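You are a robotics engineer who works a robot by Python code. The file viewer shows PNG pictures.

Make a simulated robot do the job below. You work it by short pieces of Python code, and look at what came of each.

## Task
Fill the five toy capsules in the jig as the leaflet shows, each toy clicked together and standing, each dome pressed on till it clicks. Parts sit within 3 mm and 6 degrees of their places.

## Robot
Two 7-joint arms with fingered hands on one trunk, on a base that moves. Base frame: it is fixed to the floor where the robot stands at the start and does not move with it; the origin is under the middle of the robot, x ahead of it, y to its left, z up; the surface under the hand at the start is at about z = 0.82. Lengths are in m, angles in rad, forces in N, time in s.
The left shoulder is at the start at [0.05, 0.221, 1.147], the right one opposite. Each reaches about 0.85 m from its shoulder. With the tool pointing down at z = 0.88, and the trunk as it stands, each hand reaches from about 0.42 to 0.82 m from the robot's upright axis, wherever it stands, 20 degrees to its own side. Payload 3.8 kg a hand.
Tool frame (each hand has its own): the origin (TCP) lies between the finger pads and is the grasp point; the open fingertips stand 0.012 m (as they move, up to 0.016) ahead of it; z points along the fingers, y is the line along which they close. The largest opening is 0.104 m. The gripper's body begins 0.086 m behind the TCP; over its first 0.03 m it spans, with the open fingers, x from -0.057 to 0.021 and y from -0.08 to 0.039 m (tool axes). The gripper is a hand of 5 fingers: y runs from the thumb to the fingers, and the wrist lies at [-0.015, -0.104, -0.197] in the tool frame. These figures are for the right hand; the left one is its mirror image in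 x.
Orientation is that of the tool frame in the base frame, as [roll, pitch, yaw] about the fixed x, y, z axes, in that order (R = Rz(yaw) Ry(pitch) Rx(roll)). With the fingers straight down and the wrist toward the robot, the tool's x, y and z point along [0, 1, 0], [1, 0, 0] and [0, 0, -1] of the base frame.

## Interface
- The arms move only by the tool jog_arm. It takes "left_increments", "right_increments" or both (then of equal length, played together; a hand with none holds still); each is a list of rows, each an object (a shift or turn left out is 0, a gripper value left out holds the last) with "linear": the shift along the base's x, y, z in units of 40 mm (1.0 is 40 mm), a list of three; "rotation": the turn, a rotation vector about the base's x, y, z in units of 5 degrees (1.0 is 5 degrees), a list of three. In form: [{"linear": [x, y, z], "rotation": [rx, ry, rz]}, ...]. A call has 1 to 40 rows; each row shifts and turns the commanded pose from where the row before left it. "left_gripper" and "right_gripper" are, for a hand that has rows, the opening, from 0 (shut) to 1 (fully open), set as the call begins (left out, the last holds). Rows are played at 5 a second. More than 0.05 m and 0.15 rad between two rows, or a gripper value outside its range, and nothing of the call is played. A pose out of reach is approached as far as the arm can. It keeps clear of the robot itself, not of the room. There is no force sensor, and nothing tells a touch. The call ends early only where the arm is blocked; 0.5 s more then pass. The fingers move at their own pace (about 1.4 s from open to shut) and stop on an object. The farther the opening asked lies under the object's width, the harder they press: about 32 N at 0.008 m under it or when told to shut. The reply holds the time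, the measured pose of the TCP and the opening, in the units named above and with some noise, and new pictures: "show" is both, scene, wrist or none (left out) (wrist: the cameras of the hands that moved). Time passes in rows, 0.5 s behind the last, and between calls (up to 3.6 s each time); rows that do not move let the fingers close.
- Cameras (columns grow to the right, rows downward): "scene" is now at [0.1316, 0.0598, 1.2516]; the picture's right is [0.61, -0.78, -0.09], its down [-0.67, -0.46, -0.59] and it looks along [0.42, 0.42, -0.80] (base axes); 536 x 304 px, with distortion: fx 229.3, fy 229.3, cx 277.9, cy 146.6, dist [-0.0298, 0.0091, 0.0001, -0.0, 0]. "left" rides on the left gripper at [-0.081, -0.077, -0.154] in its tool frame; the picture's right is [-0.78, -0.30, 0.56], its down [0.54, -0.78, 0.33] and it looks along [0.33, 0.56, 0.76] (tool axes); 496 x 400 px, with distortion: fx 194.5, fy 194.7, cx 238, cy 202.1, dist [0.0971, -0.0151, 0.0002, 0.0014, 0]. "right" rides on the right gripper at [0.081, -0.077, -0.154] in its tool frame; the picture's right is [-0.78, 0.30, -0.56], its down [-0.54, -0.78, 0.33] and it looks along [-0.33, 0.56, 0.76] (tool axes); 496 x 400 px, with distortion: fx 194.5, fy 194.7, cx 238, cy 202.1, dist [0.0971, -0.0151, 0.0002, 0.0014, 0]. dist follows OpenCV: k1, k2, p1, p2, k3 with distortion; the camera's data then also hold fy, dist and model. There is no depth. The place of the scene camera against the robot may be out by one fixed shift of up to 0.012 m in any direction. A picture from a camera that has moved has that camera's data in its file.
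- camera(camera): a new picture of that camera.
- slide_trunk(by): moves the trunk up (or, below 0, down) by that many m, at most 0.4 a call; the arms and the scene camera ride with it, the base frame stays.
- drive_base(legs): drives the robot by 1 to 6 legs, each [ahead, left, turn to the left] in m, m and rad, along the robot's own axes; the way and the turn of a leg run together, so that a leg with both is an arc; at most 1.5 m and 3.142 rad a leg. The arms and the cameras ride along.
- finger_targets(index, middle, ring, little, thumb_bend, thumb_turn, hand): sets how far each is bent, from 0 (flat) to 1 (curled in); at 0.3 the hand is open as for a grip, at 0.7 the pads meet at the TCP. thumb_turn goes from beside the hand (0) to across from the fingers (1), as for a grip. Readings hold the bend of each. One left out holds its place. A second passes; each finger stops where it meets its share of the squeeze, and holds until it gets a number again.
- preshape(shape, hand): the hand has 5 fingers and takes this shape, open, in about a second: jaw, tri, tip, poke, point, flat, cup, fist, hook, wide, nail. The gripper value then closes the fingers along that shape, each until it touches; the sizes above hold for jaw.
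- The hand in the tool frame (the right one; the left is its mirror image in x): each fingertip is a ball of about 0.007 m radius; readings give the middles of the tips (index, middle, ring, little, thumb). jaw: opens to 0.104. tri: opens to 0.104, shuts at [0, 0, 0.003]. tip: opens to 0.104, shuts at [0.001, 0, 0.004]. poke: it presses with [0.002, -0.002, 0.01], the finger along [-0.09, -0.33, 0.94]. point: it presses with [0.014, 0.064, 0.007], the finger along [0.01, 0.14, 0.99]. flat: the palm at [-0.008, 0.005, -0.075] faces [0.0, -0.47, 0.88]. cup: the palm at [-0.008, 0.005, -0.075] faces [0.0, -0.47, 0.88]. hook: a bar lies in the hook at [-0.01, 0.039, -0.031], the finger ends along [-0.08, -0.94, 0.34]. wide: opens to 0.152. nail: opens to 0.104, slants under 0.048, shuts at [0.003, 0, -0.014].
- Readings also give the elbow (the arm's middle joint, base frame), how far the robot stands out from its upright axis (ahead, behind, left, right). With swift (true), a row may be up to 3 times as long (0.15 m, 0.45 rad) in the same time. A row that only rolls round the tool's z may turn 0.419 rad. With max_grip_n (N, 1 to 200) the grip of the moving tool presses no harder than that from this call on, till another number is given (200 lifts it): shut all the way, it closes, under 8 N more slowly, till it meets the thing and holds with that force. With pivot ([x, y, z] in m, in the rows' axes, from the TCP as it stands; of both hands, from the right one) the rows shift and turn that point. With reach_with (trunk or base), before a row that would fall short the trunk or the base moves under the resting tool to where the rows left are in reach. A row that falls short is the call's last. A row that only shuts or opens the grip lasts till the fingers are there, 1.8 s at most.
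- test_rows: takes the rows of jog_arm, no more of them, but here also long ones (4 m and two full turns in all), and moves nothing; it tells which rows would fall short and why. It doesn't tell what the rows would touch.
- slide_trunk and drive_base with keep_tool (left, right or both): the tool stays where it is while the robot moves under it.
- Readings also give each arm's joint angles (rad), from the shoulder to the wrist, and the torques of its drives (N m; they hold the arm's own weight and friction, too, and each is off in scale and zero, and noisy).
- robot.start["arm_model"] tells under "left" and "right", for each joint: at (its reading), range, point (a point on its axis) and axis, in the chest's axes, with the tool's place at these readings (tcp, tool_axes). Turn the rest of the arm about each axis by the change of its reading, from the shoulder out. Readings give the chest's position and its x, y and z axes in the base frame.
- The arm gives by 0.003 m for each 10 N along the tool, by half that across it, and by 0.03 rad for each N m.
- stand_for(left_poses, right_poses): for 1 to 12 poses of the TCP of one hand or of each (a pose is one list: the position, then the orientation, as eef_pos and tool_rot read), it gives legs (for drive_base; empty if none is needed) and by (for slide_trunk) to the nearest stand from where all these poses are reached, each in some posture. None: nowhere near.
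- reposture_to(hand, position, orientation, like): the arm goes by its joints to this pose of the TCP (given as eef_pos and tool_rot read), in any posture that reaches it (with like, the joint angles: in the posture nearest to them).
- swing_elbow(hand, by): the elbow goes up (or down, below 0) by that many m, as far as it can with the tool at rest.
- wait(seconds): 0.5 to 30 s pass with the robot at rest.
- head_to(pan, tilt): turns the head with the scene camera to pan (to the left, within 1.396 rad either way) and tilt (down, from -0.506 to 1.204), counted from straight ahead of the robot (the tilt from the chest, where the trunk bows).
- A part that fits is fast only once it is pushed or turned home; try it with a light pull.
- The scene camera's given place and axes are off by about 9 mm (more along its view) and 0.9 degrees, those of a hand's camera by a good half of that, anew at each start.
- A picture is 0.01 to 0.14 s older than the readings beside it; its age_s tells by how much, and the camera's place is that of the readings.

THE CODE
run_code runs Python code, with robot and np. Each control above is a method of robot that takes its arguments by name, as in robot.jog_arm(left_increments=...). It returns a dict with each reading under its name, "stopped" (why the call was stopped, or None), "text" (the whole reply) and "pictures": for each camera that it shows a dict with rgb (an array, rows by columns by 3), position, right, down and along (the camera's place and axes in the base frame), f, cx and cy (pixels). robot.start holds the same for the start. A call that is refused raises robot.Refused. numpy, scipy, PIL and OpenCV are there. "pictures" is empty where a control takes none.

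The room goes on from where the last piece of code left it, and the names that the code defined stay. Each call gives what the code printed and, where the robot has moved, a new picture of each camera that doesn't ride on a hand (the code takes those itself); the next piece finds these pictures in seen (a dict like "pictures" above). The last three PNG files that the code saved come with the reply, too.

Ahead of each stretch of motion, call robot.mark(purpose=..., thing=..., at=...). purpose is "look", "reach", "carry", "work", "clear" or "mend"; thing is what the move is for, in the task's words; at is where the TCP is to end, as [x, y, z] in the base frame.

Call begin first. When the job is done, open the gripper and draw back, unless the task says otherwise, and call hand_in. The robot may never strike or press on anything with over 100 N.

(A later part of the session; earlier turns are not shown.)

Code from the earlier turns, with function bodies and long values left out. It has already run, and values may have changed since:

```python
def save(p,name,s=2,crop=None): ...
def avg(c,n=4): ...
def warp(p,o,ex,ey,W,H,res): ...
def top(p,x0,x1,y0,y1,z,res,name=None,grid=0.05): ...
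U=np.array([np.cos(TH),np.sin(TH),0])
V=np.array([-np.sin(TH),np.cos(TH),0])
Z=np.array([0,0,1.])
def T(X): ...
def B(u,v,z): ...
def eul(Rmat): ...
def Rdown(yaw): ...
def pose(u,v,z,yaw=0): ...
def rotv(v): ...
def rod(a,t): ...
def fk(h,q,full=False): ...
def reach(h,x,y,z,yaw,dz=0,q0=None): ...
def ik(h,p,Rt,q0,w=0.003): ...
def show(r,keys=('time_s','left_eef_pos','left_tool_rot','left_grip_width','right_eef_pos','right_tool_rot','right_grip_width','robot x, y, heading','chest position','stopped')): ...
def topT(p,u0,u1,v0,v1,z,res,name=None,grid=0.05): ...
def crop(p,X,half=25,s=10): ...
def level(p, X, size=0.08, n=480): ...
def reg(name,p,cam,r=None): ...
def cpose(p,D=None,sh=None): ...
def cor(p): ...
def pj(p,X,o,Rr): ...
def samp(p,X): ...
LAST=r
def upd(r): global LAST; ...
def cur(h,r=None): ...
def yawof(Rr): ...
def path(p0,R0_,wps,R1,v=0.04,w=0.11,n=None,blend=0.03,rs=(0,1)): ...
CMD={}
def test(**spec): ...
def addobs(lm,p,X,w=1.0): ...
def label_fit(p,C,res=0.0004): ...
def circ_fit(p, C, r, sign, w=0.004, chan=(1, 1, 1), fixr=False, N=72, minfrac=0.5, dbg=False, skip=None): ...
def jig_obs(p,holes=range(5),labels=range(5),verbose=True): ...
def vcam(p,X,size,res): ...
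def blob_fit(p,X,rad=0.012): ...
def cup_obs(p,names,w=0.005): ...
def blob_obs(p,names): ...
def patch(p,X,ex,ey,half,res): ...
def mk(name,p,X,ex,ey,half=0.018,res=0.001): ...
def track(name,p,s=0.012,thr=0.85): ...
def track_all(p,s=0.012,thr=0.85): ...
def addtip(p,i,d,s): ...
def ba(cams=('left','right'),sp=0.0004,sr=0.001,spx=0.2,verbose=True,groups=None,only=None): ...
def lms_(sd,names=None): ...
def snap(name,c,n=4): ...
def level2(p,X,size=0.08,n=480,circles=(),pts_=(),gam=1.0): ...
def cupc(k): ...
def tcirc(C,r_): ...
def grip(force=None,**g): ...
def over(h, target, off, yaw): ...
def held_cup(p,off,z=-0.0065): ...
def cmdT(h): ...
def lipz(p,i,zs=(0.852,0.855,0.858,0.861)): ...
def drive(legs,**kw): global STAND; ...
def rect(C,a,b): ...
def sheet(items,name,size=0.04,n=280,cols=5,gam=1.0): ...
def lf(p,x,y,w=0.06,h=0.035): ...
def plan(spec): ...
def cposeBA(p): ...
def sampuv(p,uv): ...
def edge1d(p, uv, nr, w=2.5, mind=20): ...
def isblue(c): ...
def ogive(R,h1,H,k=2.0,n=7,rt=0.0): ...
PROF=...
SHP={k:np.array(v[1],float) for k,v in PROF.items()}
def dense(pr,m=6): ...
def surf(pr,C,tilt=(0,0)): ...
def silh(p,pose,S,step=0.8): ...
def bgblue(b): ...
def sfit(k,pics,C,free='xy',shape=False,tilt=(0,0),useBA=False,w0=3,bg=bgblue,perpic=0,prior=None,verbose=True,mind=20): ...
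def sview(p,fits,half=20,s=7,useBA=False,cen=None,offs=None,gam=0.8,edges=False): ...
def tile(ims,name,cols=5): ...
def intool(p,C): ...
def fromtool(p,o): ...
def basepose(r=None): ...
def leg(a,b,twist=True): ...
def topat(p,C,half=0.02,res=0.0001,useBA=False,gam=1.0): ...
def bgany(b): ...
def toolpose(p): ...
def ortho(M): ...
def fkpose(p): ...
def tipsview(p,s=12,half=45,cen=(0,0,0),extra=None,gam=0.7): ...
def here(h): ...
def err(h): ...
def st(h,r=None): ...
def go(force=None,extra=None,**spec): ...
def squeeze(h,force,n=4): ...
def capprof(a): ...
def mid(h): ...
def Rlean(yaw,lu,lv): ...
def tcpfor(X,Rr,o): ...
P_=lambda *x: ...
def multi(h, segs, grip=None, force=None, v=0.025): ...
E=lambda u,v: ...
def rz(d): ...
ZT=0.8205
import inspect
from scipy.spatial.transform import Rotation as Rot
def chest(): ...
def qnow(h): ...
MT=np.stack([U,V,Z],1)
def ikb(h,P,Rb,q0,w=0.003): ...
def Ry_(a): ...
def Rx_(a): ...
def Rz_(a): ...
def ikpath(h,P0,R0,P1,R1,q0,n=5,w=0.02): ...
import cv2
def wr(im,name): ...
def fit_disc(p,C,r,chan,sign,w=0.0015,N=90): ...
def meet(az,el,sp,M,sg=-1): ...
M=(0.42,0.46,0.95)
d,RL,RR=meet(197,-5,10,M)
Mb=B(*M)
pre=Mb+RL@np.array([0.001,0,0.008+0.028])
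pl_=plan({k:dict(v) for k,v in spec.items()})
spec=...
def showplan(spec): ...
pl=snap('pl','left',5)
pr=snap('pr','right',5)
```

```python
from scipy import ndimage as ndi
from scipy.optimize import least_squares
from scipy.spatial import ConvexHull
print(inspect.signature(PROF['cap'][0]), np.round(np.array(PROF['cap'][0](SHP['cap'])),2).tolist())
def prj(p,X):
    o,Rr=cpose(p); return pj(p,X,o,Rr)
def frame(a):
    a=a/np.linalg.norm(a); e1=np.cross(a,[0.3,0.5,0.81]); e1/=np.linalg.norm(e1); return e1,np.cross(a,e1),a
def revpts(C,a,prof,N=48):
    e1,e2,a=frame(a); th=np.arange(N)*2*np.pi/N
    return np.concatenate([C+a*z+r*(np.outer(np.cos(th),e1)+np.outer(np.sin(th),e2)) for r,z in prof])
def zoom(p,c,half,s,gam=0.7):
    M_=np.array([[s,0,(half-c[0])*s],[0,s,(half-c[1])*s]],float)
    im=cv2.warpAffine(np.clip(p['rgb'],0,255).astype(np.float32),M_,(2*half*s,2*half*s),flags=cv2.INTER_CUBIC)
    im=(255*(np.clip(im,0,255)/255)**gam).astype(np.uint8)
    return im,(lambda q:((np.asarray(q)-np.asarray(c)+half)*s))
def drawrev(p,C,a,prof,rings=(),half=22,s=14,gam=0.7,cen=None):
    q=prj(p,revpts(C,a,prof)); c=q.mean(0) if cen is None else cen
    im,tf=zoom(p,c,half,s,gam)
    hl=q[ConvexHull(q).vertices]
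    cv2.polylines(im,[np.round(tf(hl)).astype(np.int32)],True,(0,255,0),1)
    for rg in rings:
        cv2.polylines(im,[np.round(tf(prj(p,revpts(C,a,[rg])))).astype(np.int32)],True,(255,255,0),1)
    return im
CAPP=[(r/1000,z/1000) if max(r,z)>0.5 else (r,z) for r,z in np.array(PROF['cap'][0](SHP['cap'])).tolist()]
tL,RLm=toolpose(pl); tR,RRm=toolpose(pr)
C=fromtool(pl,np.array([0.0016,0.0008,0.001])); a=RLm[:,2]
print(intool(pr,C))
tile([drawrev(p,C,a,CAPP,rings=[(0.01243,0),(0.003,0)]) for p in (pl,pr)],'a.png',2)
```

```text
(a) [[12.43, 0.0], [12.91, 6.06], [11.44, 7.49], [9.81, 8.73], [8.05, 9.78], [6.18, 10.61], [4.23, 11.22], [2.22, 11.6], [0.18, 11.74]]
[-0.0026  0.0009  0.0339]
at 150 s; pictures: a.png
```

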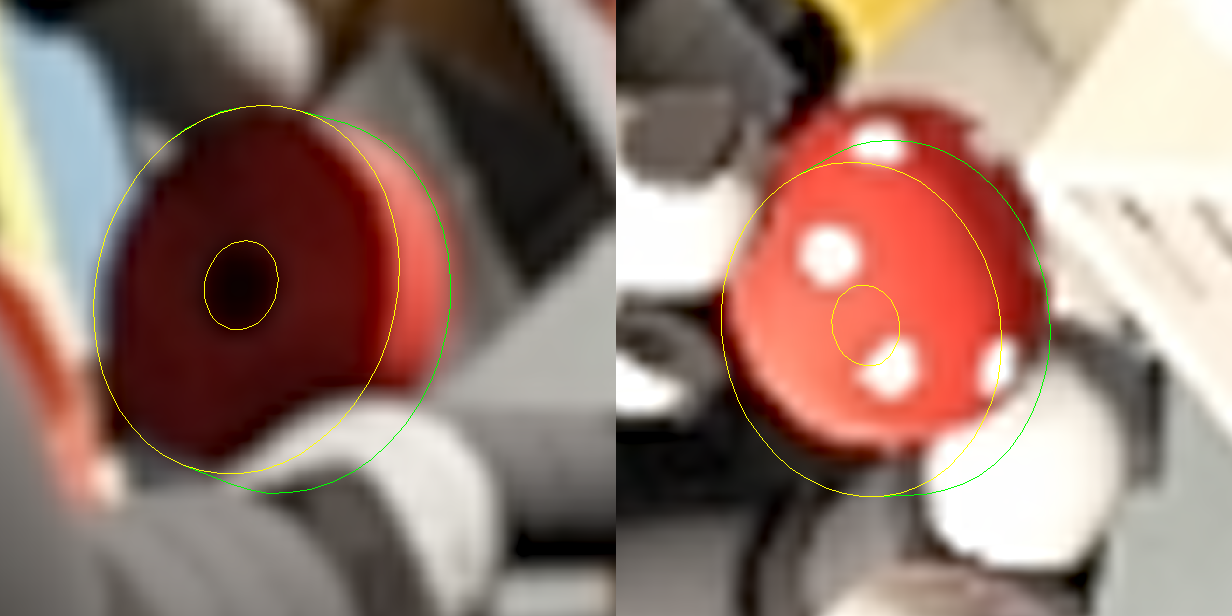

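```python
def balls(p,Xs,rs,im,tf,col=(255,0,255)):
    o,Rr=cpose(p)
    for X,r in zip(Xs,rs):
        q=prj(p,revpts(X,X-o,[(r,0)],24))
        cv2.polylines(im,[np.round(tf(q)).astype(np.int32)],True,col,1)
def tipsB(p,h):
    tp=np.array(LAST[h+'_fingertips']); return [fromtool(p,x) for x in tp[[0,1,4]]]
def both(sh,half=45,s=7):
    out=[]
    for p in (pl,pr):
        sL=sh if p is pr else 0*sh; sR=-sh if p is pl else 0*sh
        c=prj(p,C+a*0.015)[0]
        im,tf=zoom(p,c,half,s,0.7 if p is pl else 1.2)
        balls(p,[x+sL for x in tipsB(pl,'left')],[0.006,0.006,0.007],im,tf)
        balls(p,[x+sR for x in tipsB(pr,'right')],[0.006,0.006,0.007],im,tf,(0,255,255))
        q=prj(p,revpts(C+sL,a,CAPP)); hl=q[ConvexHull(q).vertices]
        cv2.polylines(im,[np.round(tf(hl)).astype(np.int32)],True,(0,255,0),1)
        out.append(im)
    return out
tile(both(np.zeros(3)),'a.png',2)
tile(both(RRm@np.array([0.0018,0.0026,-0.0011])),'b.png',2)
```

```text
at 150 s; pictures: a.png, b.png
```

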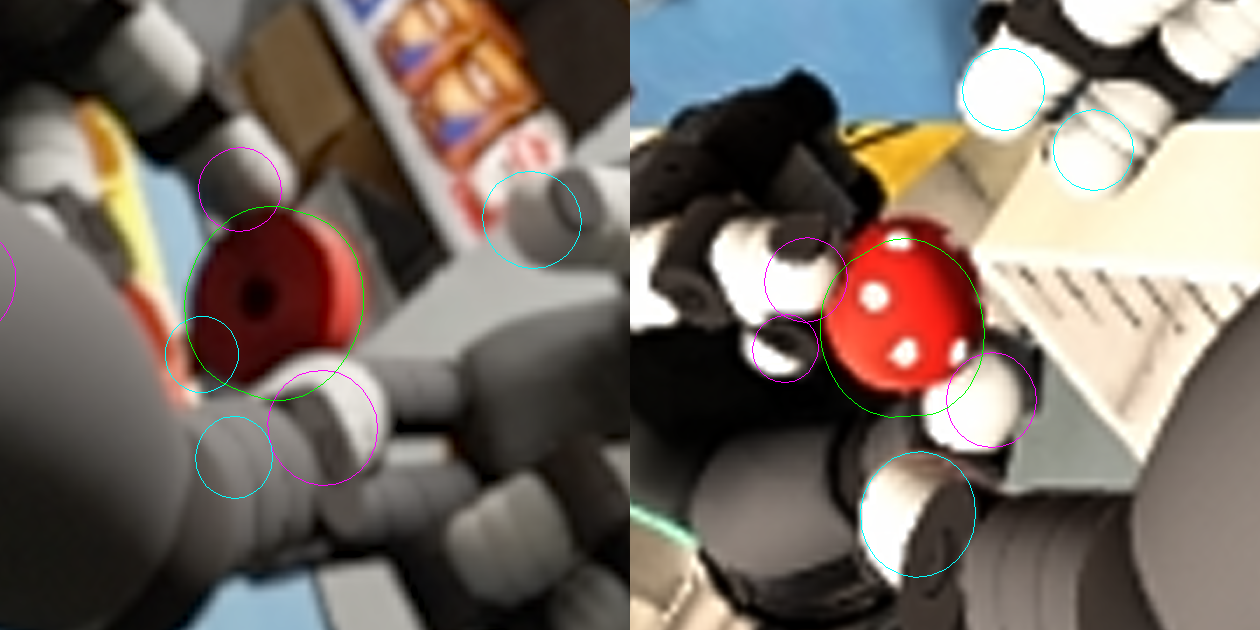

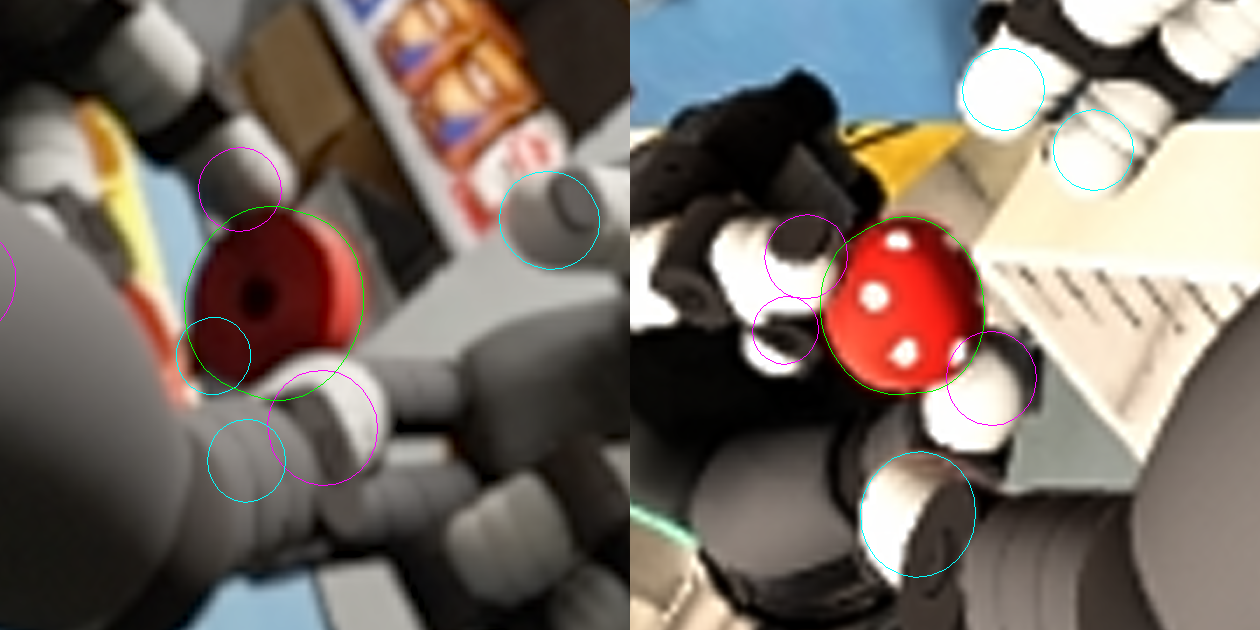

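```python
pR=CMD['right'][0]+RR@np.array([-0.0007,0.0018,0.0240])
go(right=dict(wps=[tuple(T(pR))],R=RR,grip=0.37,v=0.012))
print(LAST['left_fingertips'],LAST['right_fingertips'],LAST['left_grip_width'])
pl0,pr0=pl,pr
pl=snap('pl','left',5); pr=snap('pr','right',5)
tL,RLm=toolpose(pl); tR,RRm=toolpose(pr)
C=fromtool(pl,np.array([0.0025,0.0016,0.0026])); a=RLm[:,2]
print(intool(pr,C))
tile(both(np.zeros(3),half=35,s=9),'a.png',2)
```

```text
right T [0.4081 0.4573 0.948 ] yaw -47.6 tilt [54.57 16.77] w 0.0379 q [0.881, 0.466, -1.176, 1.278, -1.152, 1.124, -1.693] t 151.2 ('err', array([-0.6,  0.6,  1.9]))
[[0.0003, 0.0183, 0.0042], [0.0092, -0.0038, -0.0498], [0.0258, -0.0079, -0.0575], [0.0368, -0.008, -0.0632], [-0.0001, -0.0187, 0.0023]] [[0.0079, 0.026, 0.0038], [-0.0088, 0.0258, 0.0039], [-0.0249, -0.0062, -0.0551], [-0.0358, -0.008, -0.0623], [-0.0002, -0.0275, 0.0033]] 0.0225
[0.0014 0.0018 0.0088]
at 151 s; pictures: scene, a.png
```

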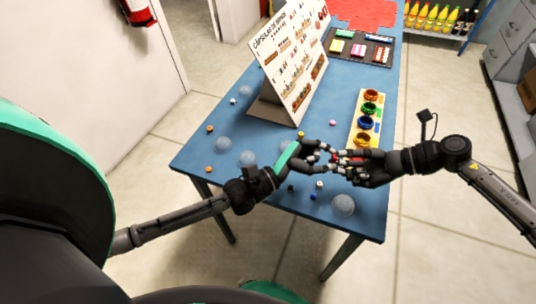

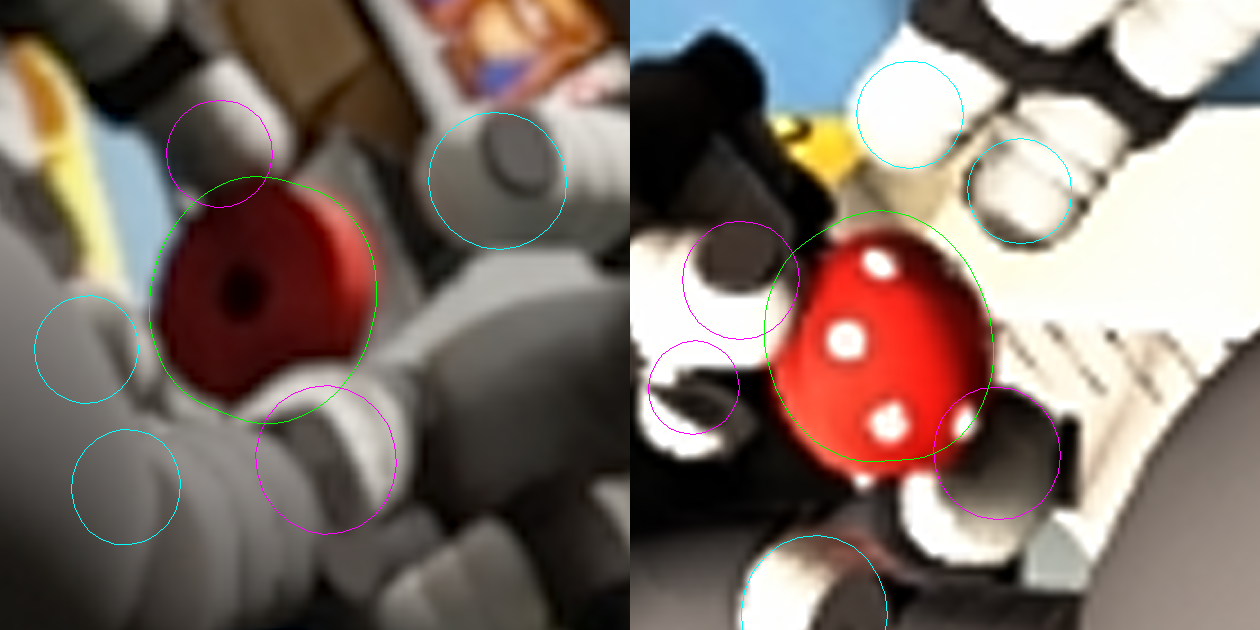

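```python
pR=CMD['right'][0]+RR@np.array([0,0,0.0024])
go(right=dict(wps=[tuple(T(pR))],R=RR,v=0.005))
p1=snap('p1','left',3); p2=snap('p2','right',3)
grip(force=2,right=0.0)
print(LAST['left_fingertips'],LAST['right_fingertips'],LAST['left_grip_width'],LAST['right_grip_width'])
pl=snap('pl','left',5); pr=snap('pr','right',5)
tL,RLm=toolpose(pl); tR,RRm=toolpose(pr)
C=fromtool(pl,np.array([0.0025,0.0016,0.0026])); a=RLm[:,2]
print(intool(pr,C))
tile(both(np.zeros(3),half=35,s=9),'a.png',2)
tile([zoom(p,prj(p,C+a*0.015)[0],35,9,g)[0] for p,g in ((p1,0.7),(p2,1.2))],'b.png',2)
```

```text
right T [0.4111 0.4576 0.9463] yaw -47.6 tilt [54.57 16.76] w 0.0379 q [0.88, 0.463, -1.178, 1.278, -1.155, 1.121, -1.691] t 151.8 ('err', array([0.1, 0.2, 0. ]))
right T [0.4116 0.4577 0.9464] yaw -47.7 tilt [54.58 16.73] w 0.0192 q [0.88, 0.461, -1.18, 1.279, -1.155, 1.121, -1.689] t 153.4 ('err', array([0.5, 0.2, 0.1]))
   tips [[0.0091, 0.0157, 0.004], [-0.0091, 0.016, 0.0039], [0.0003, -0.0195, 0.0022]]
[[0.0003, 0.0183, 0.0042], [0.0092, -0.0038, -0.0498], [0.0258, -0.0079, -0.0575], [0.0368, -0.008, -0.0632], [-0.0001, -0.0187, 0.0023]] [[0.0091, 0.0157, 0.004], [-0.0091, 0.016, 0.0039], [-0.0255, -0.0072, -0.0574], [-0.0361, -0.0072, -0.0638], [0.0003, -0.0195, 0.0022]] 0.0225 0.0192
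[ 0.001  -0.0006  0.0057]
at 153 s; pictures: scene, a.png, b.png
```

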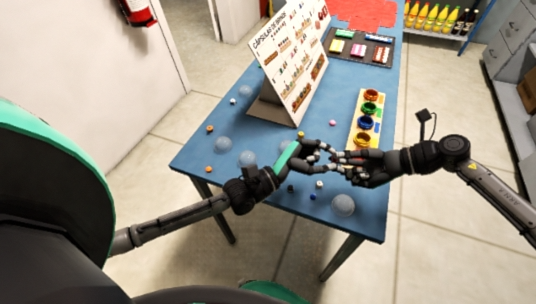

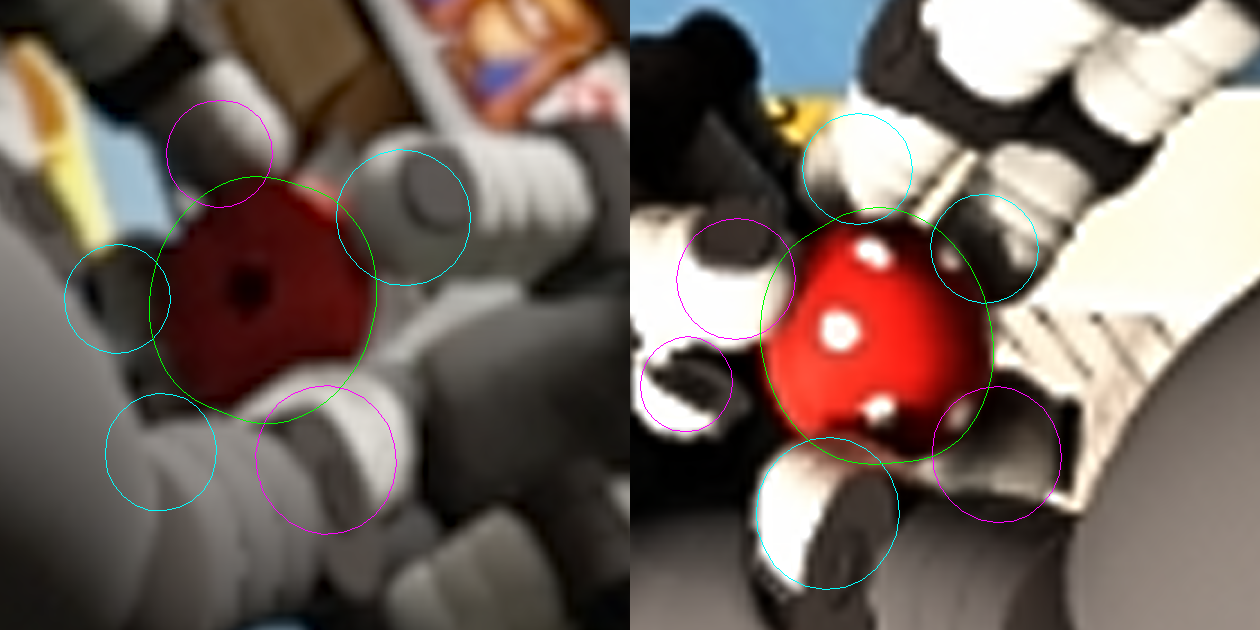

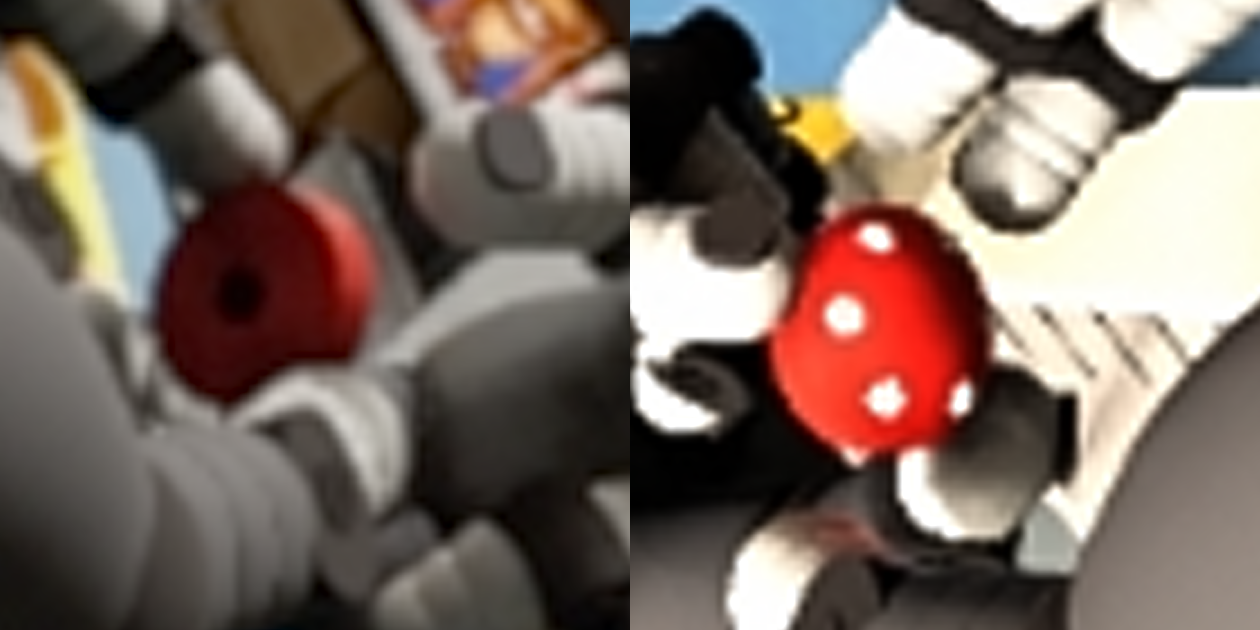

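```python
robot.mark(purpose='clear',thing='red mushroom cap',at=(CMD['left'][0]-RL[:,2]*0.025).tolist())
pL=CMD['left'][0]-RL[:,2]*0.025
go(left=dict(wps=[tuple(T(pL))],R=RL,grip=0.40,v=0.015,delay=3))
print(LAST['right_fingertips'],LAST['left_grip_width'],LAST['right_grip_width'])
pl=snap('pl','left',5); pr=snap('pr','right',5)
tL,RLm=toolpose(pl); tR,RRm=toolpose(pr)
C=fromtool(pr,np.array([0.0,0.0,0.007])); a=-RRm[:,2]
tile(both(np.zeros(3),half=35,s=9),'a.png',2)
```

```text
left T [0.4438 0.4702 0.952 ] yaw -73.7 tilt [-54.53 -16.84] w 0.0406 q [-0.309, 0.66, -0.391, 1.93, 0.559, 0.271, 1.255] t 156.1 ('err', array([-0. ,  2.9, -0.2]))
[[0.0092, 0.0154, 0.0042], [-0.0091, 0.016, 0.0039], [-0.0255, -0.0072, -0.0574], [-0.0361, -0.0072, -0.0638], [-0.0001, -0.0198, 0.0039]] 0.0406 0.0195
at 156 s; pictures: scene, a.png
```

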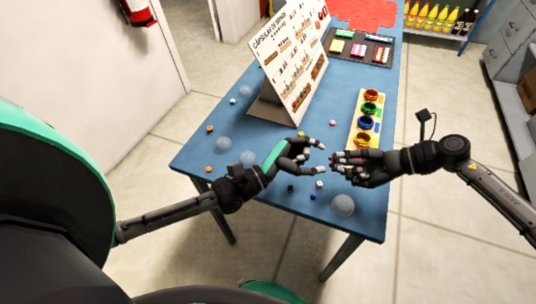

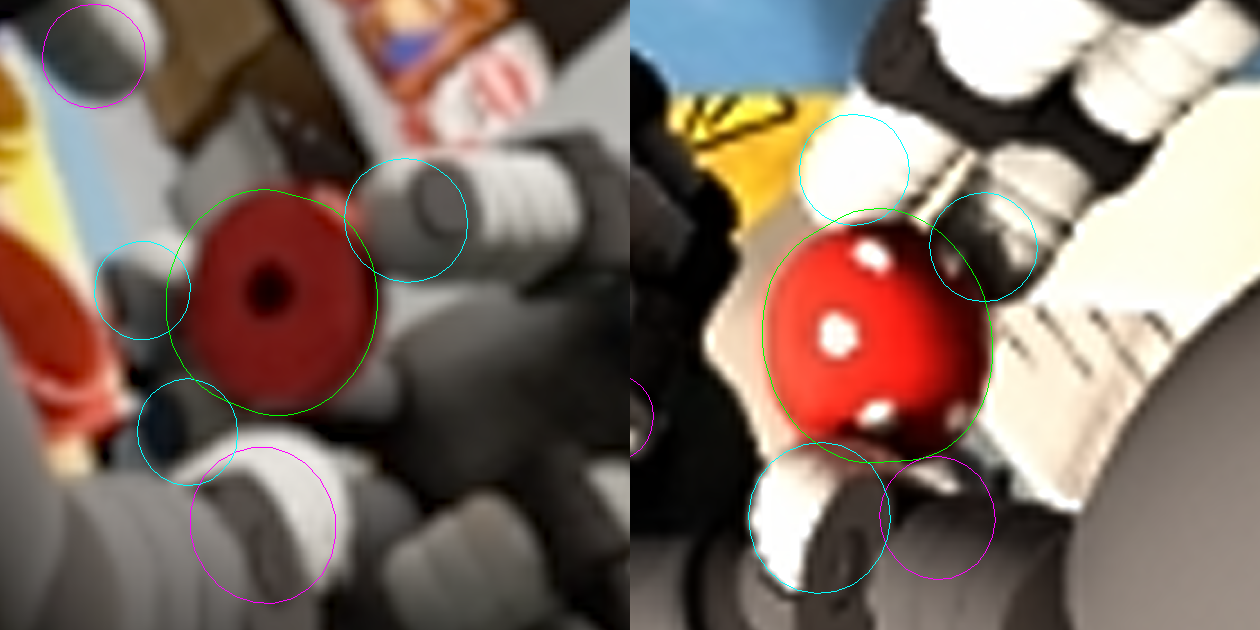

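```python
YR=-55
robot.mark(purpose='carry',thing='red cap onto the white stem',at=B(0.4305,0.4625,0.8425).tolist())
spec=dict(left=dict(wps=[(0.50,0.478,0.948),(0.55,0.47,0.925)],R=RL,v=0.03),right=dict(wps=[(0.42,0.46,0.92),(0.4305,0.4625,0.872)],yaw=YR,rs=(0.0,0.9),w=0.13))
test(**spec); showplan(spec)
```

```text
22 rows: ['every row is in reach']
left
[[1.7, 0.3, -0.1, 0.0], [3.9, 0.7, -0.3, 0.0], [5.5, 1.1, -0.4, 0.0], [5.5, 1.1, -0.4, 0.0], [5.5, 1.1, -0.4, 0.0], [5.5, 1.1, -0.4, 0.0], [5.5, 1.1, -0.4, 0.0], [5.5, 1.1, -0.4, 0.0], [5.5, 1.0, -0.5, 0.0], [5.4, 0.7, -0.8, 0.0], [5.4, 0.3, -1.1, 0.0], [5.3, 0.0, -1.5, 0.0], [5.2, -0.3, -1.9, 0.0], [5.1, -0.7, -2.2, 0.0], [5.1, -0.8, -2.3, 0.0], [5.1, -0.8, -2.3, 0.0], [5.1, -0.8, -2.3, 0.0], [5.1, -0.8, -2.3, 0.0], [5.1, -0.8, -2.3, 0.0], [5.1, -0.8, -2.3, 0.0], [3.6, -0.6, -1.6, 0.0], [1.5, -0.2, -0.7, 0.0]]
right
[[0.4, 0.1, -1.1, 2.1], [0.9, 0.2, -2.5, 5.0], [1.2, 0.3, -3.6, 7.1], [1.2, 0.3, -3.6, 7.1], [1.2, 0.3, -3.6, 7.1], [1.2, 0.3, -3.7, 7.1], [1.1, 0.3, -3.7, 7.1], [1.1, 0.3, -3.7, 7.1], [1.0, 0.3, -3.7, 7.1], [1.0, 0.2, -3.7, 7.1], [0.9, 0.2, -3.7, 7.1], [0.9, 0.2, -3.8, 7.1], [0.8, 0.2, -3.8, 7.1], [0.8, 0.2, -3.8, 7.1], [0.8, 0.2, -3.8, 7.1], [0.8, 0.2, -3.8, 7.1], [0.8, 0.2, -3.8, 7.1], [0.8, 0.2, -3.8, 7.1], [0.8, 0.2, -3.8, 7.1], [0.8, 0.2, -3.8, 0.0], [0.6, 0.1, -2.6, 0.0], [0.2, 0.1, -1.1, 0.0]]
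at 156 s; pictures: scene
```

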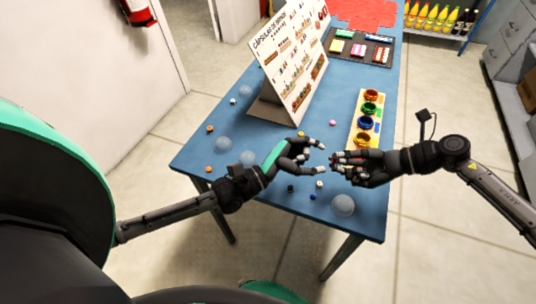

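```python
def body(h):
    s=1 if h=='right' else -1
    P=[((0,0.02,0),0.014),((0,-0.022,0),0.012),((-0.005,0.035,-0.03),0.022),((0,-0.035,-0.03),0.016),((-0.017,0.02,-0.065),0.04),((0,-0.045,-0.07),0.025),((-0.017,-0.02,-0.10),0.048),((-0.015,-0.06,-0.15),0.042),((-0.015,-0.104,-0.197),0.05),((0.081,-0.077,-0.154),0.028),((0.05,-0.085,-0.16),0.015)]
    return np.array([(s*p[0],p[1],p[2]) for p,r in P]),np.array([r for p,r in P])
def traj(h,rows):
    p,Rr=CMD[h]; out=[(p,Rr)]
    for r in rows:
        p=p+np.array(r.get('linear',[0,0,0]))*0.04; Rr=Rot.from_rotvec(np.radians(np.array(r.get('rotation',[0,0,0]))*5)).as_matrix()@Rr; out.append((p,Rr))
    return out
def clear2(spec):
    pl_=plan({k:dict(v) for k,v in spec.items()})
    n=max(len(v[0]) for v in pl_.values())
    tr={h:traj(h,pl_[h][0] if h in pl_ else [{}]*n) for h in ('left','right')}
    out=[]
    for (a,Ra),(b,Rb) in zip(tr['left'],tr['right']):
        A,ra=body('left'); Bq,rb=body('right')
        D=np.linalg.norm((a+A@Ra.T)[:,None]-(b+Bq@Rb.T)[None],axis=2)-ra[:,None]-rb[None]
        out.append(int(D.min()*1000))
    print('hand-hand clearance mm',out)
spec=dict(left=dict(wps=[(0.50,0.478,0.95),(0.555,0.47,0.94)],R=RL,v=0.03),right=dict(wps=[(0.42,0.46,0.92),(0.4305,0.4625,0.872)],yaw=YR,rs=(0.0,0.9),w=0.13))
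clear2(spec)
go(**spec)
print(LAST['right_fingertips'],LAST['right_grip_width'])
pl=snap('pl','left',5); pr=snap('pr','right',5)
tile([tipsview(pr,s=8,half=40,cen=(0,0,0.02),gam=0.8),zoom(pl,prj(pl,B(0.4305,0.4625,0.85))[0],40,8)[0]],'a.png',2)
save(pr,'b.png',2)
```

```text
hand-hand clearance mm [18, 19, 21, 22, 24, 27, 30, 34, 39, 45, 50, 57, 63, 70, 76, 75, 74, 72, 71, 70, 74, 77, 79]
left T [0.5547 0.4731 0.9395] yaw -73.8 tilt [-54.56 -16.78] w 0.0406 q [-0.426, 0.96, -0.309, 1.836, 0.609, 0.545, 1.463] t 160.8 ('err', array([-0.3,  3.1, -0.5]))
right T [0.4291 0.462  0.8714] yaw -54.9 tilt [-0.12  0.19] w 0.0195 q [1.194, 0.37, -1.712, 1.693, -2.494, 0.871, -2.255] t 160.8 ('err', array([-1.4, -0.5, -0.6]))
[[0.0092, 0.0154, 0.0042], [-0.0091, 0.016, 0.0039], [-0.0255, -0.0072, -0.0574], [-0.0361, -0.0072, -0.0638], [-0.0001, -0.0198, 0.0039]] 0.0195
at 161 s; pictures: scene, a.png, b.png
```

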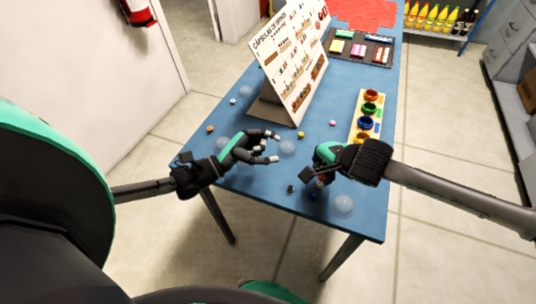

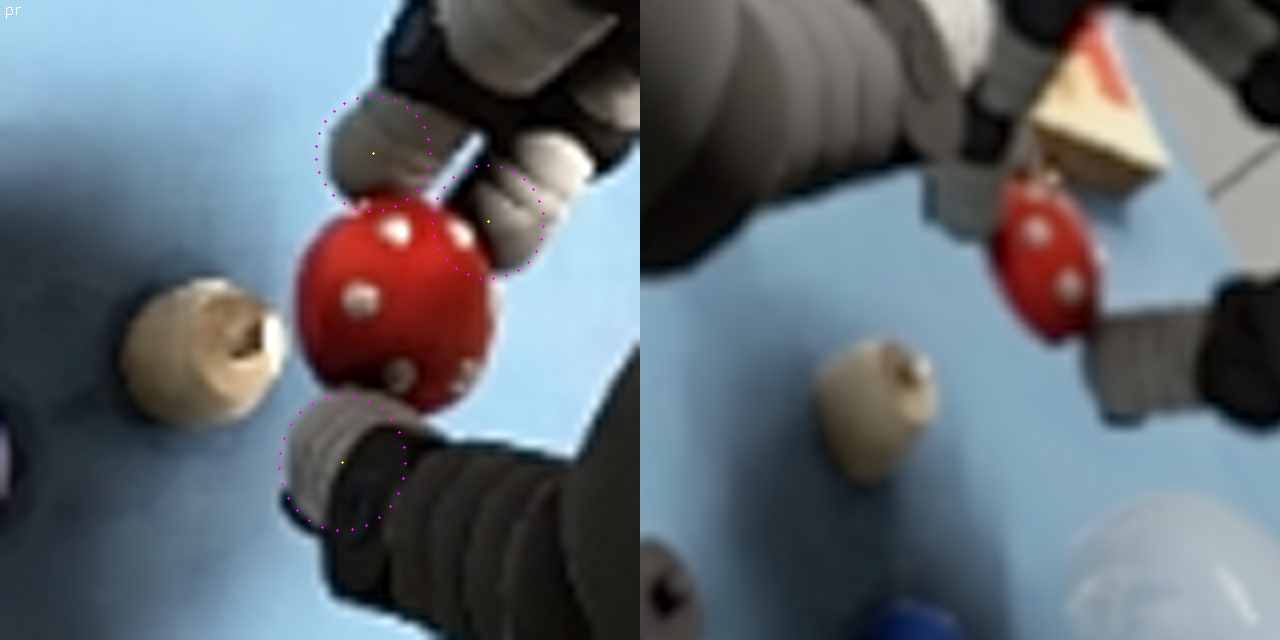

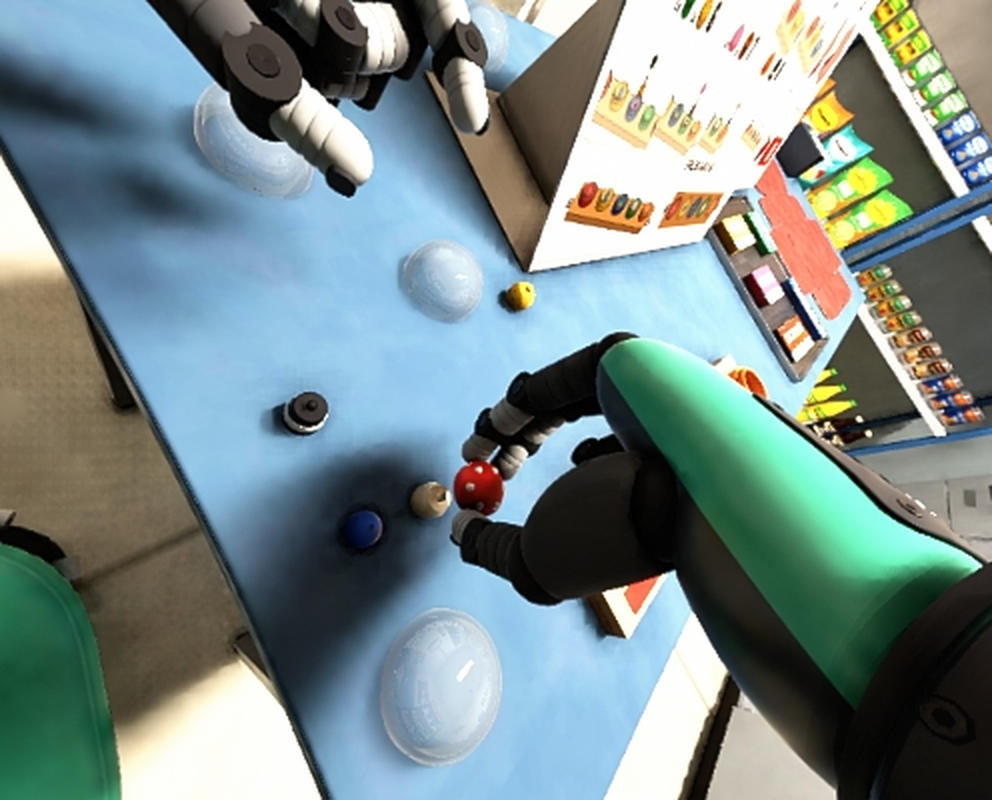

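```python
STEMP=[(r/1000,z/1000) for r,z in np.array(PROF['stem'][0](SHP['stem'])).tolist()]
print(STEMP)
Fs=sfit('stem',[pr],B(0.4305,0.4625,ZT),bg=bgany)
Fs2=sfit('stem',[pl],B(0.4305,0.4625,ZT),bg=bgany)
Cc=fromtool(pr,np.array([0,0,0.007]))
print(T(Cc))
Fc=sfit('cap',[pr],Cc,bg=None)
Fc2=sfit('cap',[pl],Cc,bg=None,free='xyz',prior=None)
ims=[]
for p,fs in ((pr,Fs),(pl,Fs2)):
    ims.append(drawrev(p,fs['C'],Z,STEMP,rings=[(0.0074,0.015),(0.002,0.015),(0.002,0.019)],half=16,s=18,gam=0.9))
    ims.append(drawrev(p,Fc['C'],Z,CAPP,rings=[(0.01243,0)],half=16,s=18,gam=0.9))
tile(ims,'a.png',2)
```

```text
[(0.00901957873132773, 0.0), (0.00901957873132773, 0.007024239549997657), (0.007379083747617226, 0.015006726321672699)]
stem T [0.4308 0.4652 0.8205] tilt [0. 0.] sd [0.1  0.15 0.   0.   0.  ] shape [ 9.   7.   7.4 15. ] [('pr', np.float64(0.58), -0.12, 0.45)]
stem T [0.4345 0.4676 0.8205] tilt [0. 0.] sd [0.38 0.28 0.   0.   0.  ] shape [ 9.   7.   7.4 15. ] [('pl', np.float64(0.25), -0.02, 0.32)]
[0.4291 0.462  0.8644]
cap T [0.4287 0.4623 0.8644] tilt [0. 0.] sd [0.08 0.08 0.   0.   0.  ] shape [12.4 12.9  6.1 11.7] [('pr', np.float64(0.88), 0.36, 0.41)]
cap T [0.4146 0.455  0.8569] tilt [0. 0.] sd [2.06 1.12 1.25 0.   0.  ] shape [12.4 12.9  6.1 11.7] [('pl', np.float64(1.0), -0.01, 0.55)]
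at 161 s; pictures: a.png
```

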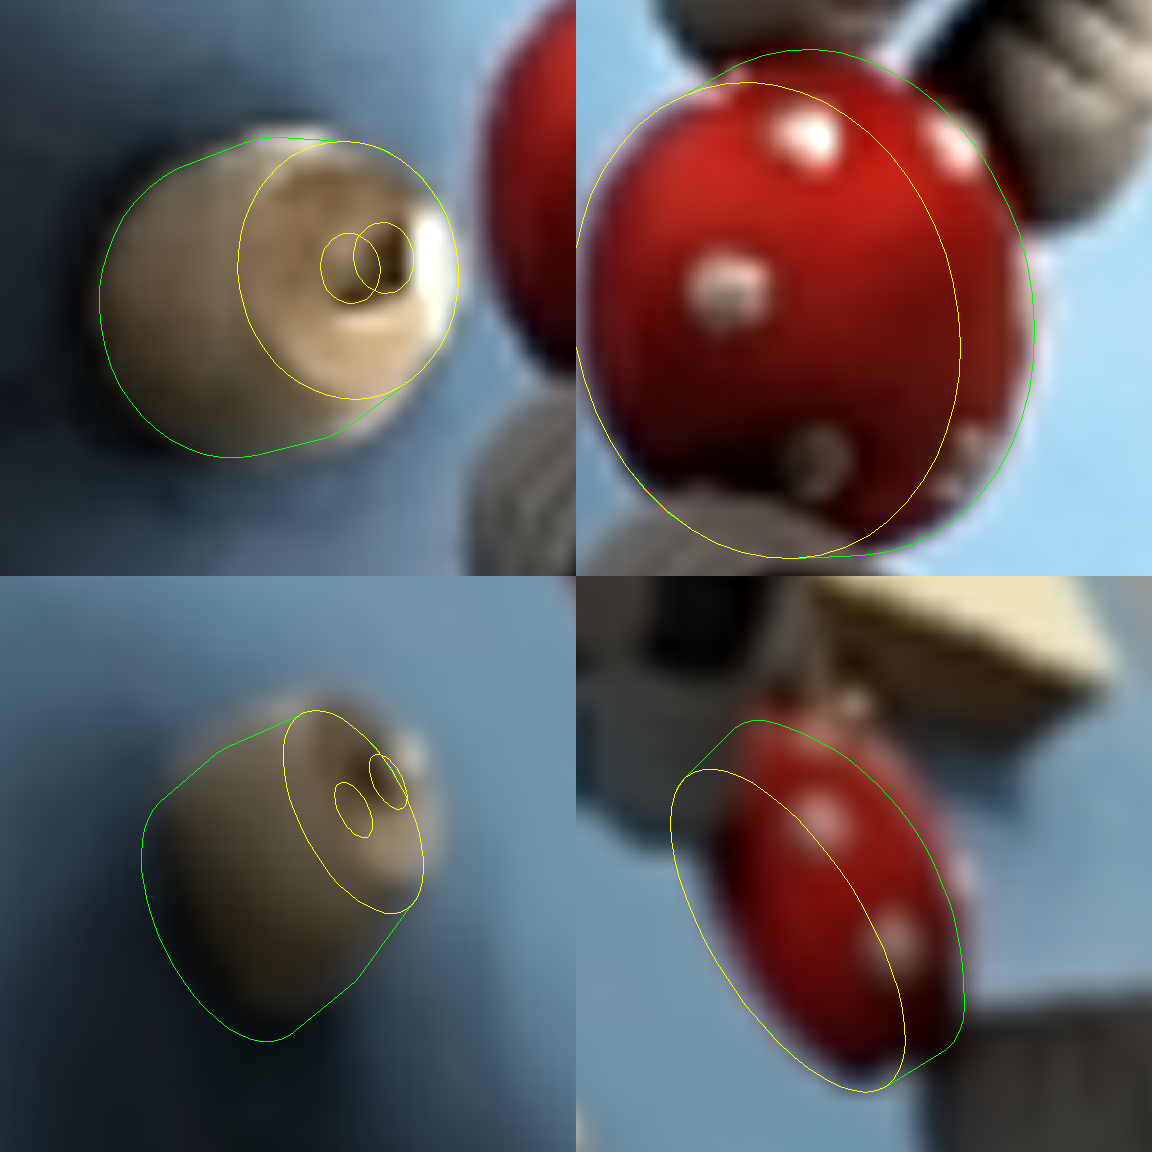

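```python
Cs=Fs['C']; Ccp=Fc['C']
oR=cpose(pr)[0]
obs_s=prj(pl,Fs2['C']+Z*0.008)[0]+np.array([1.0,-1.05]); obs_c=prj(pl,Ccp+Z*0.005)[0]+np.array([1.2,-1.4])
los=(Ccp-oR)/np.linalg.norm(Ccp-oR)
def res_(x):
    return np.r_[prj(pl,Cs+Z*0.008)[0]+x[1:]-obs_s, prj(pl,Ccp+los*x[0]*0.001+Z*0.005)[0]+x[1:]-obs_c]
s_=least_squares(res_,np.zeros(3)); print(s_.x,s_.fun, T(los))
Cc2=Ccp+los*s_.x[0]*0.001
print('cap',T(Cc2),intool(pr,Cc2),'stem',T(Cs),intool(pr,Cs))
print(T(cpose(pl)[0]))
for k in range(3):
    print(prj(pl,Cs+MT[:,k]*0.001)[0]-prj(pl,Cs)[0], prj(pr,Cs+MT[:,k]*0.001)[0]-prj(pr,Cs)[0])
```

```text
[-2.6997 -0.2276 -0.6108] [ 0.0855 -0.9143 -0.0855  0.9143] [-0.1399 -0.5612 -0.8158]
cap [0.429  0.4638 0.8666] [ 0.001  -0.0015  0.0048] stem [0.4308 0.4652 0.8205] [ 0.0032 -0.0014  0.0509]
[0.6708 0.5995 1.0162]
[-0.48   -0.1105] [-0.3995 -0.8117]
[0.1881 0.7486] [-0.6992  0.4402]
[ 0.4595 -0.3771] [ 0.4151 -0.1299]
at 161 s; pictures: none, as the robot has not moved
```

```python
pl=snap('pl','left',12); pr=snap('pr','right',12)
def crop_c(p,C,a,prof): return prj(p,revpts(C,a,prof)).mean(0)
cR=crop_c(pr,Ccp,Z,CAPP); cL=crop_c(pl,Ccp,Z,CAPP)
def centroid(p,q,rad=2.6,ch=1,it=3):
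    I=p['rgb'][...,ch].astype(float); q=np.array(q,float)
    for _ in range(it):
        ys,xs=np.mgrid[int(q[1])-5:int(q[1])+7,int(q[0])-5:int(q[0])+7]
        m=((xs-q[0])**2+(ys-q[1])**2<rad**2); v=I[ys,xs]; w=np.clip(v-np.percentile(v[m],25),0,None)*m
        q=np.array([(w*xs).sum(),(w*ys).sum()])/w.sum()
    return q
dR=[cR+(np.array(q)-np.array([576+288,288]))/18 for q in [(727,292),(808,135),(952,148),(1022,290),(968,450),(815,458)]]
dL=[cL+(np.array(q)-np.array([576+288,576+288]))/18 for q in [(820,822),(893,942)]]
dR2=[centroid(pr,q) if i in(0,1,5) else q for i,q in enumerate(dR)]; dL2=[centroid(pl,q,2.2) for q in dL]
print(np.array(dR2)-dR,np.array(dL2)-dL)
sR=crop_c(pr,Cs,Z,STEMP); sL=crop_c(pl,Cs,Z,STEMP)
ims=[]
for p,c in((pr,sR),(pl,sL)):
    im,tf=zoom(p,c,14,22,0.6); ims.append(im)
tile(ims,'a.png',2); print(sR,sL)
```

```text
[[ 0.2326 -0.5376]
 [ 0.093   0.0152]
 [ 0.      0.    ]
 [ 0.      0.    ]
 [ 0.      0.    ]
 [ 0.3394  0.1847]] [[ 0.0475 -0.0199]
 [-0.0232 -0.0493]]
[215.6901 249.2973] [250.4065 316.3097]
at 161 s; pictures: a.png
```

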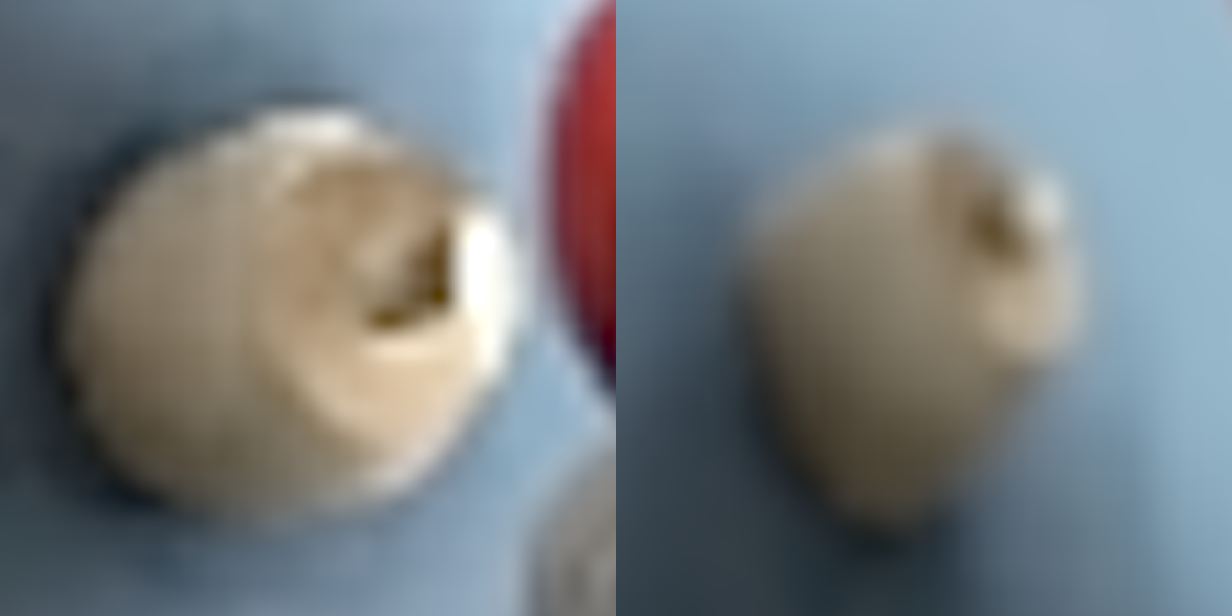

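```python
tR_=sR+np.array([3.64,-0.8]); tL_=sL+np.array([3.45,-2.6])
def ring(x):
    a=MT@np.array([x[3],x[4],1.0]); a/=np.linalg.norm(a); e1=U-a*(U@a); e1/=np.linalg.norm(e1); e2=np.cross(a,e1)
    th=x[6]-np.arange(6)*np.pi/3
    return B(*(x[:3]/1000))+x[5]/1000*(np.outer(np.cos(th),e1)+np.outer(np.sin(th),e2))
best=None
for ph in np.radians([40,60,80,100]):
  for sh in range(6):
    def res_(x):
        P=ring(x); S=B(x[7]/1000,x[8]/1000,0.8355)
        w=np.array([1,1,0.6,0.3,0.5,1])[:,None]
        return np.r_[((prj(pr,P)-np.array(dR2))*w).ravel(),(prj(pl,P[[(sh+1)%6,sh]])+x[9:11]-np.array(dL2)).ravel(),prj(pr,S)[0]-tR_,prj(pl,S)[0]+x[9:11]-tL_,x[3:5]*3]
    s_=least_squares(res_,np.r_[429,462,873,0,0,9,ph,431,465,0,0])
    if best is None or s_.cost<best[0]: best=(s_.cost,sh,s_.x,s_.fun)
print(best)
```

```text
(np.float64(0.37576647056518453), 0, array([428.1247, 463.2214, 875.6696,  -0.0308,   0.0305,   9.1304,   1.0502, 430.4347, 465.4453,  -0.3319,  -0.1793]), array([ 0.3092,  0.2255, -0.068 , -0.1795,  0.0571, -0.1047,  0.1645,  0.235 ,  0.0158,  0.2787, -0.1291, -0.3285, -0.1134,  0.1712,  0.0748,
        0.1529, -0.2339,  0.141 ,  0.0385, -0.3241, -0.0924,  0.0915]))
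at 161 s; pictures: none, as the robot has not moved
```

```python
prA,plA=pr,pl; xA=best[2].copy()
c=cmdT('right')
go(right=dict(wps=[(c[0]+0.0020,c[1]+0.0023,c[2]-0.0205)],yaw=YR,v=0.015))
print(LAST['right_joint torques'])
pl=snap('pl2','left',10); pr=snap('pr2','right',10)
def viewjoin(half=26,s=12):
    ims=[]
    for p in (pr,pl):
        ims.append(zoom(p,prj(p,Cs+Z*0.02)[0],half,s,0.65)[0])
    return ims
tile(viewjoin(),'a.png',2)
print(prj(pr,Cs+Z*0.02),prj(pl,Cs+Z*0.02))
```

```text
right T [0.432  0.4645 0.8509] yaw -55.0 tilt [-0.04  0.21] w 0.0195 q [1.159, 0.351, -1.73, 1.651, -2.538, 0.841, -2.239] t 161.8 ('err', array([-0.5, -0.3, -0.6]))
[12.18, -0.79, 5.81, 3.6, -0.63, -0.44, 0.1]
[[235.1792 245.6637]] [[256.2907 311.3261]]
at 162 s; pictures: scene, a.png
```

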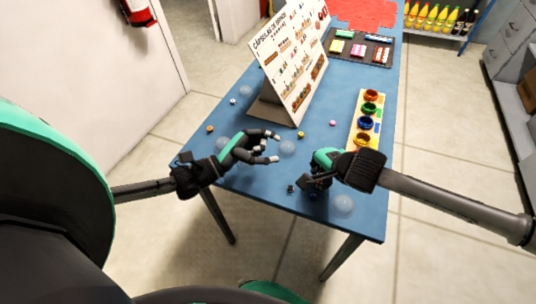

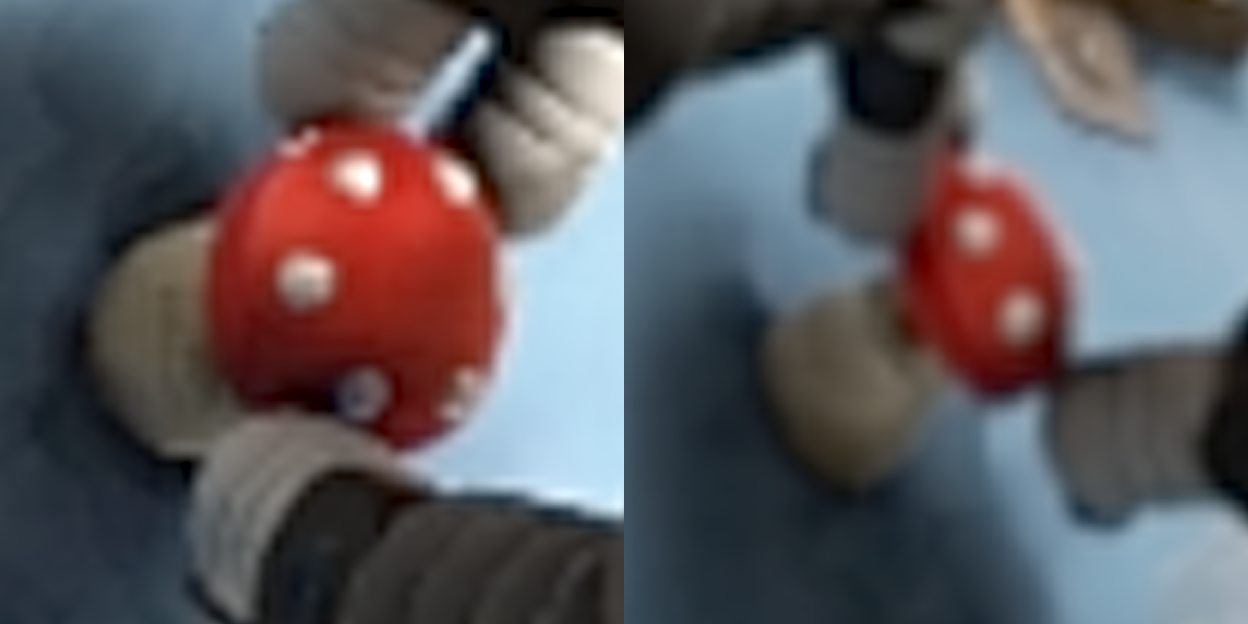

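```python
def track(pA,pB,X,half=10,chan=None,mask=None,z=None):
    # world shift (du,dv) that the point X seems to make from picture A to picture B, on X's own level
    def patch(p,C):
        g=np.arange(-half,half+1)*0.001
        uu,vv=np.meshgrid(g,g,indexing='ij'); P=C+uu[...,None]*U+vv[...,None]*V
        q=prj(p,P.reshape(-1,3))
        return np.stack([ndi.map_coordinates(p['rgb'][...,k].astype(float),[q[:,1],q[:,0]],order=3,mode='nearest') for k in range(3)],1)
    def nrm(I):
        I=np.log(np.clip(I,0,None)+12); F=np.c_[(I[:,0]-I[:,2]),0.5*(I.mean(1))]; return (F-F.mean(0))/F.std()
    A=nrm(patch(pA,X)); best=None
    for x0 in [(0,0),(2,2),(-2,2),(2,-2),(-2,-2)]:
        s=least_squares(lambda x:(nrm(patch(pB,X+(x[0]*U+x[1]*V)*0.001))-A).ravel(),np.array(x0,float),diff_step=None,x_scale=1,method='lm',max_nfev=40)
        if best is None or s.cost<best.cost: best=s
    return best.x.round(2), round(np.sqrt(2*best.cost/A.size),2)
print('nose',track(prA,pr,B(0.436,0.504,ZT+0.008),13)); print('strp',track(prA,pr,B(0.50,0.504,ZT+0.012),15)); print('pine',track(prA,pr,B(0.533,0.311,ZT+0.01),16))
cen=prj(pl,Cs+Z*0.02)[0]
dLn=[centroid(pl,cen+(np.array(q)-np.array([624+312,312]))/12,2.2) for q in [(977,228),(1020,314)]]
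print(np.array(dLn)-np.array(dL2))
dRn=[centroid(pr,q) for q in [dR2[0],dR2[1],dR2[5]]]; print(np.array(dRn)-np.array([dR2[0],dR2[1],dR2[5]]))
dm=toolpose(pr)[0]-toolpose(prA)[0]; print(T(dm)*1000)
P=ring(xA)[[1,0]]
print(prj(plA,P+dm)-prj(plA,P))
```

```text
nose (array([ 0.74, -0.08]), np.float64(0.06))
strp (array([ 0.45, -0.14]), np.float64(0.05))
pine (array([ 0.77, -1.73]), np.float64(0.1))
[[-10.287    9.9081]
 [-10.8482  10.2512]]
[[ 0.0181  0.009 ]
 [-0.0045  0.0014]
 [-0.0913  0.1441]]
[  2.8532   2.5088 -20.4542]
[[-10.9892   9.7337]
 [-11.2058   9.8574]]
at 162 s; pictures: none, as the robot has not moved
```

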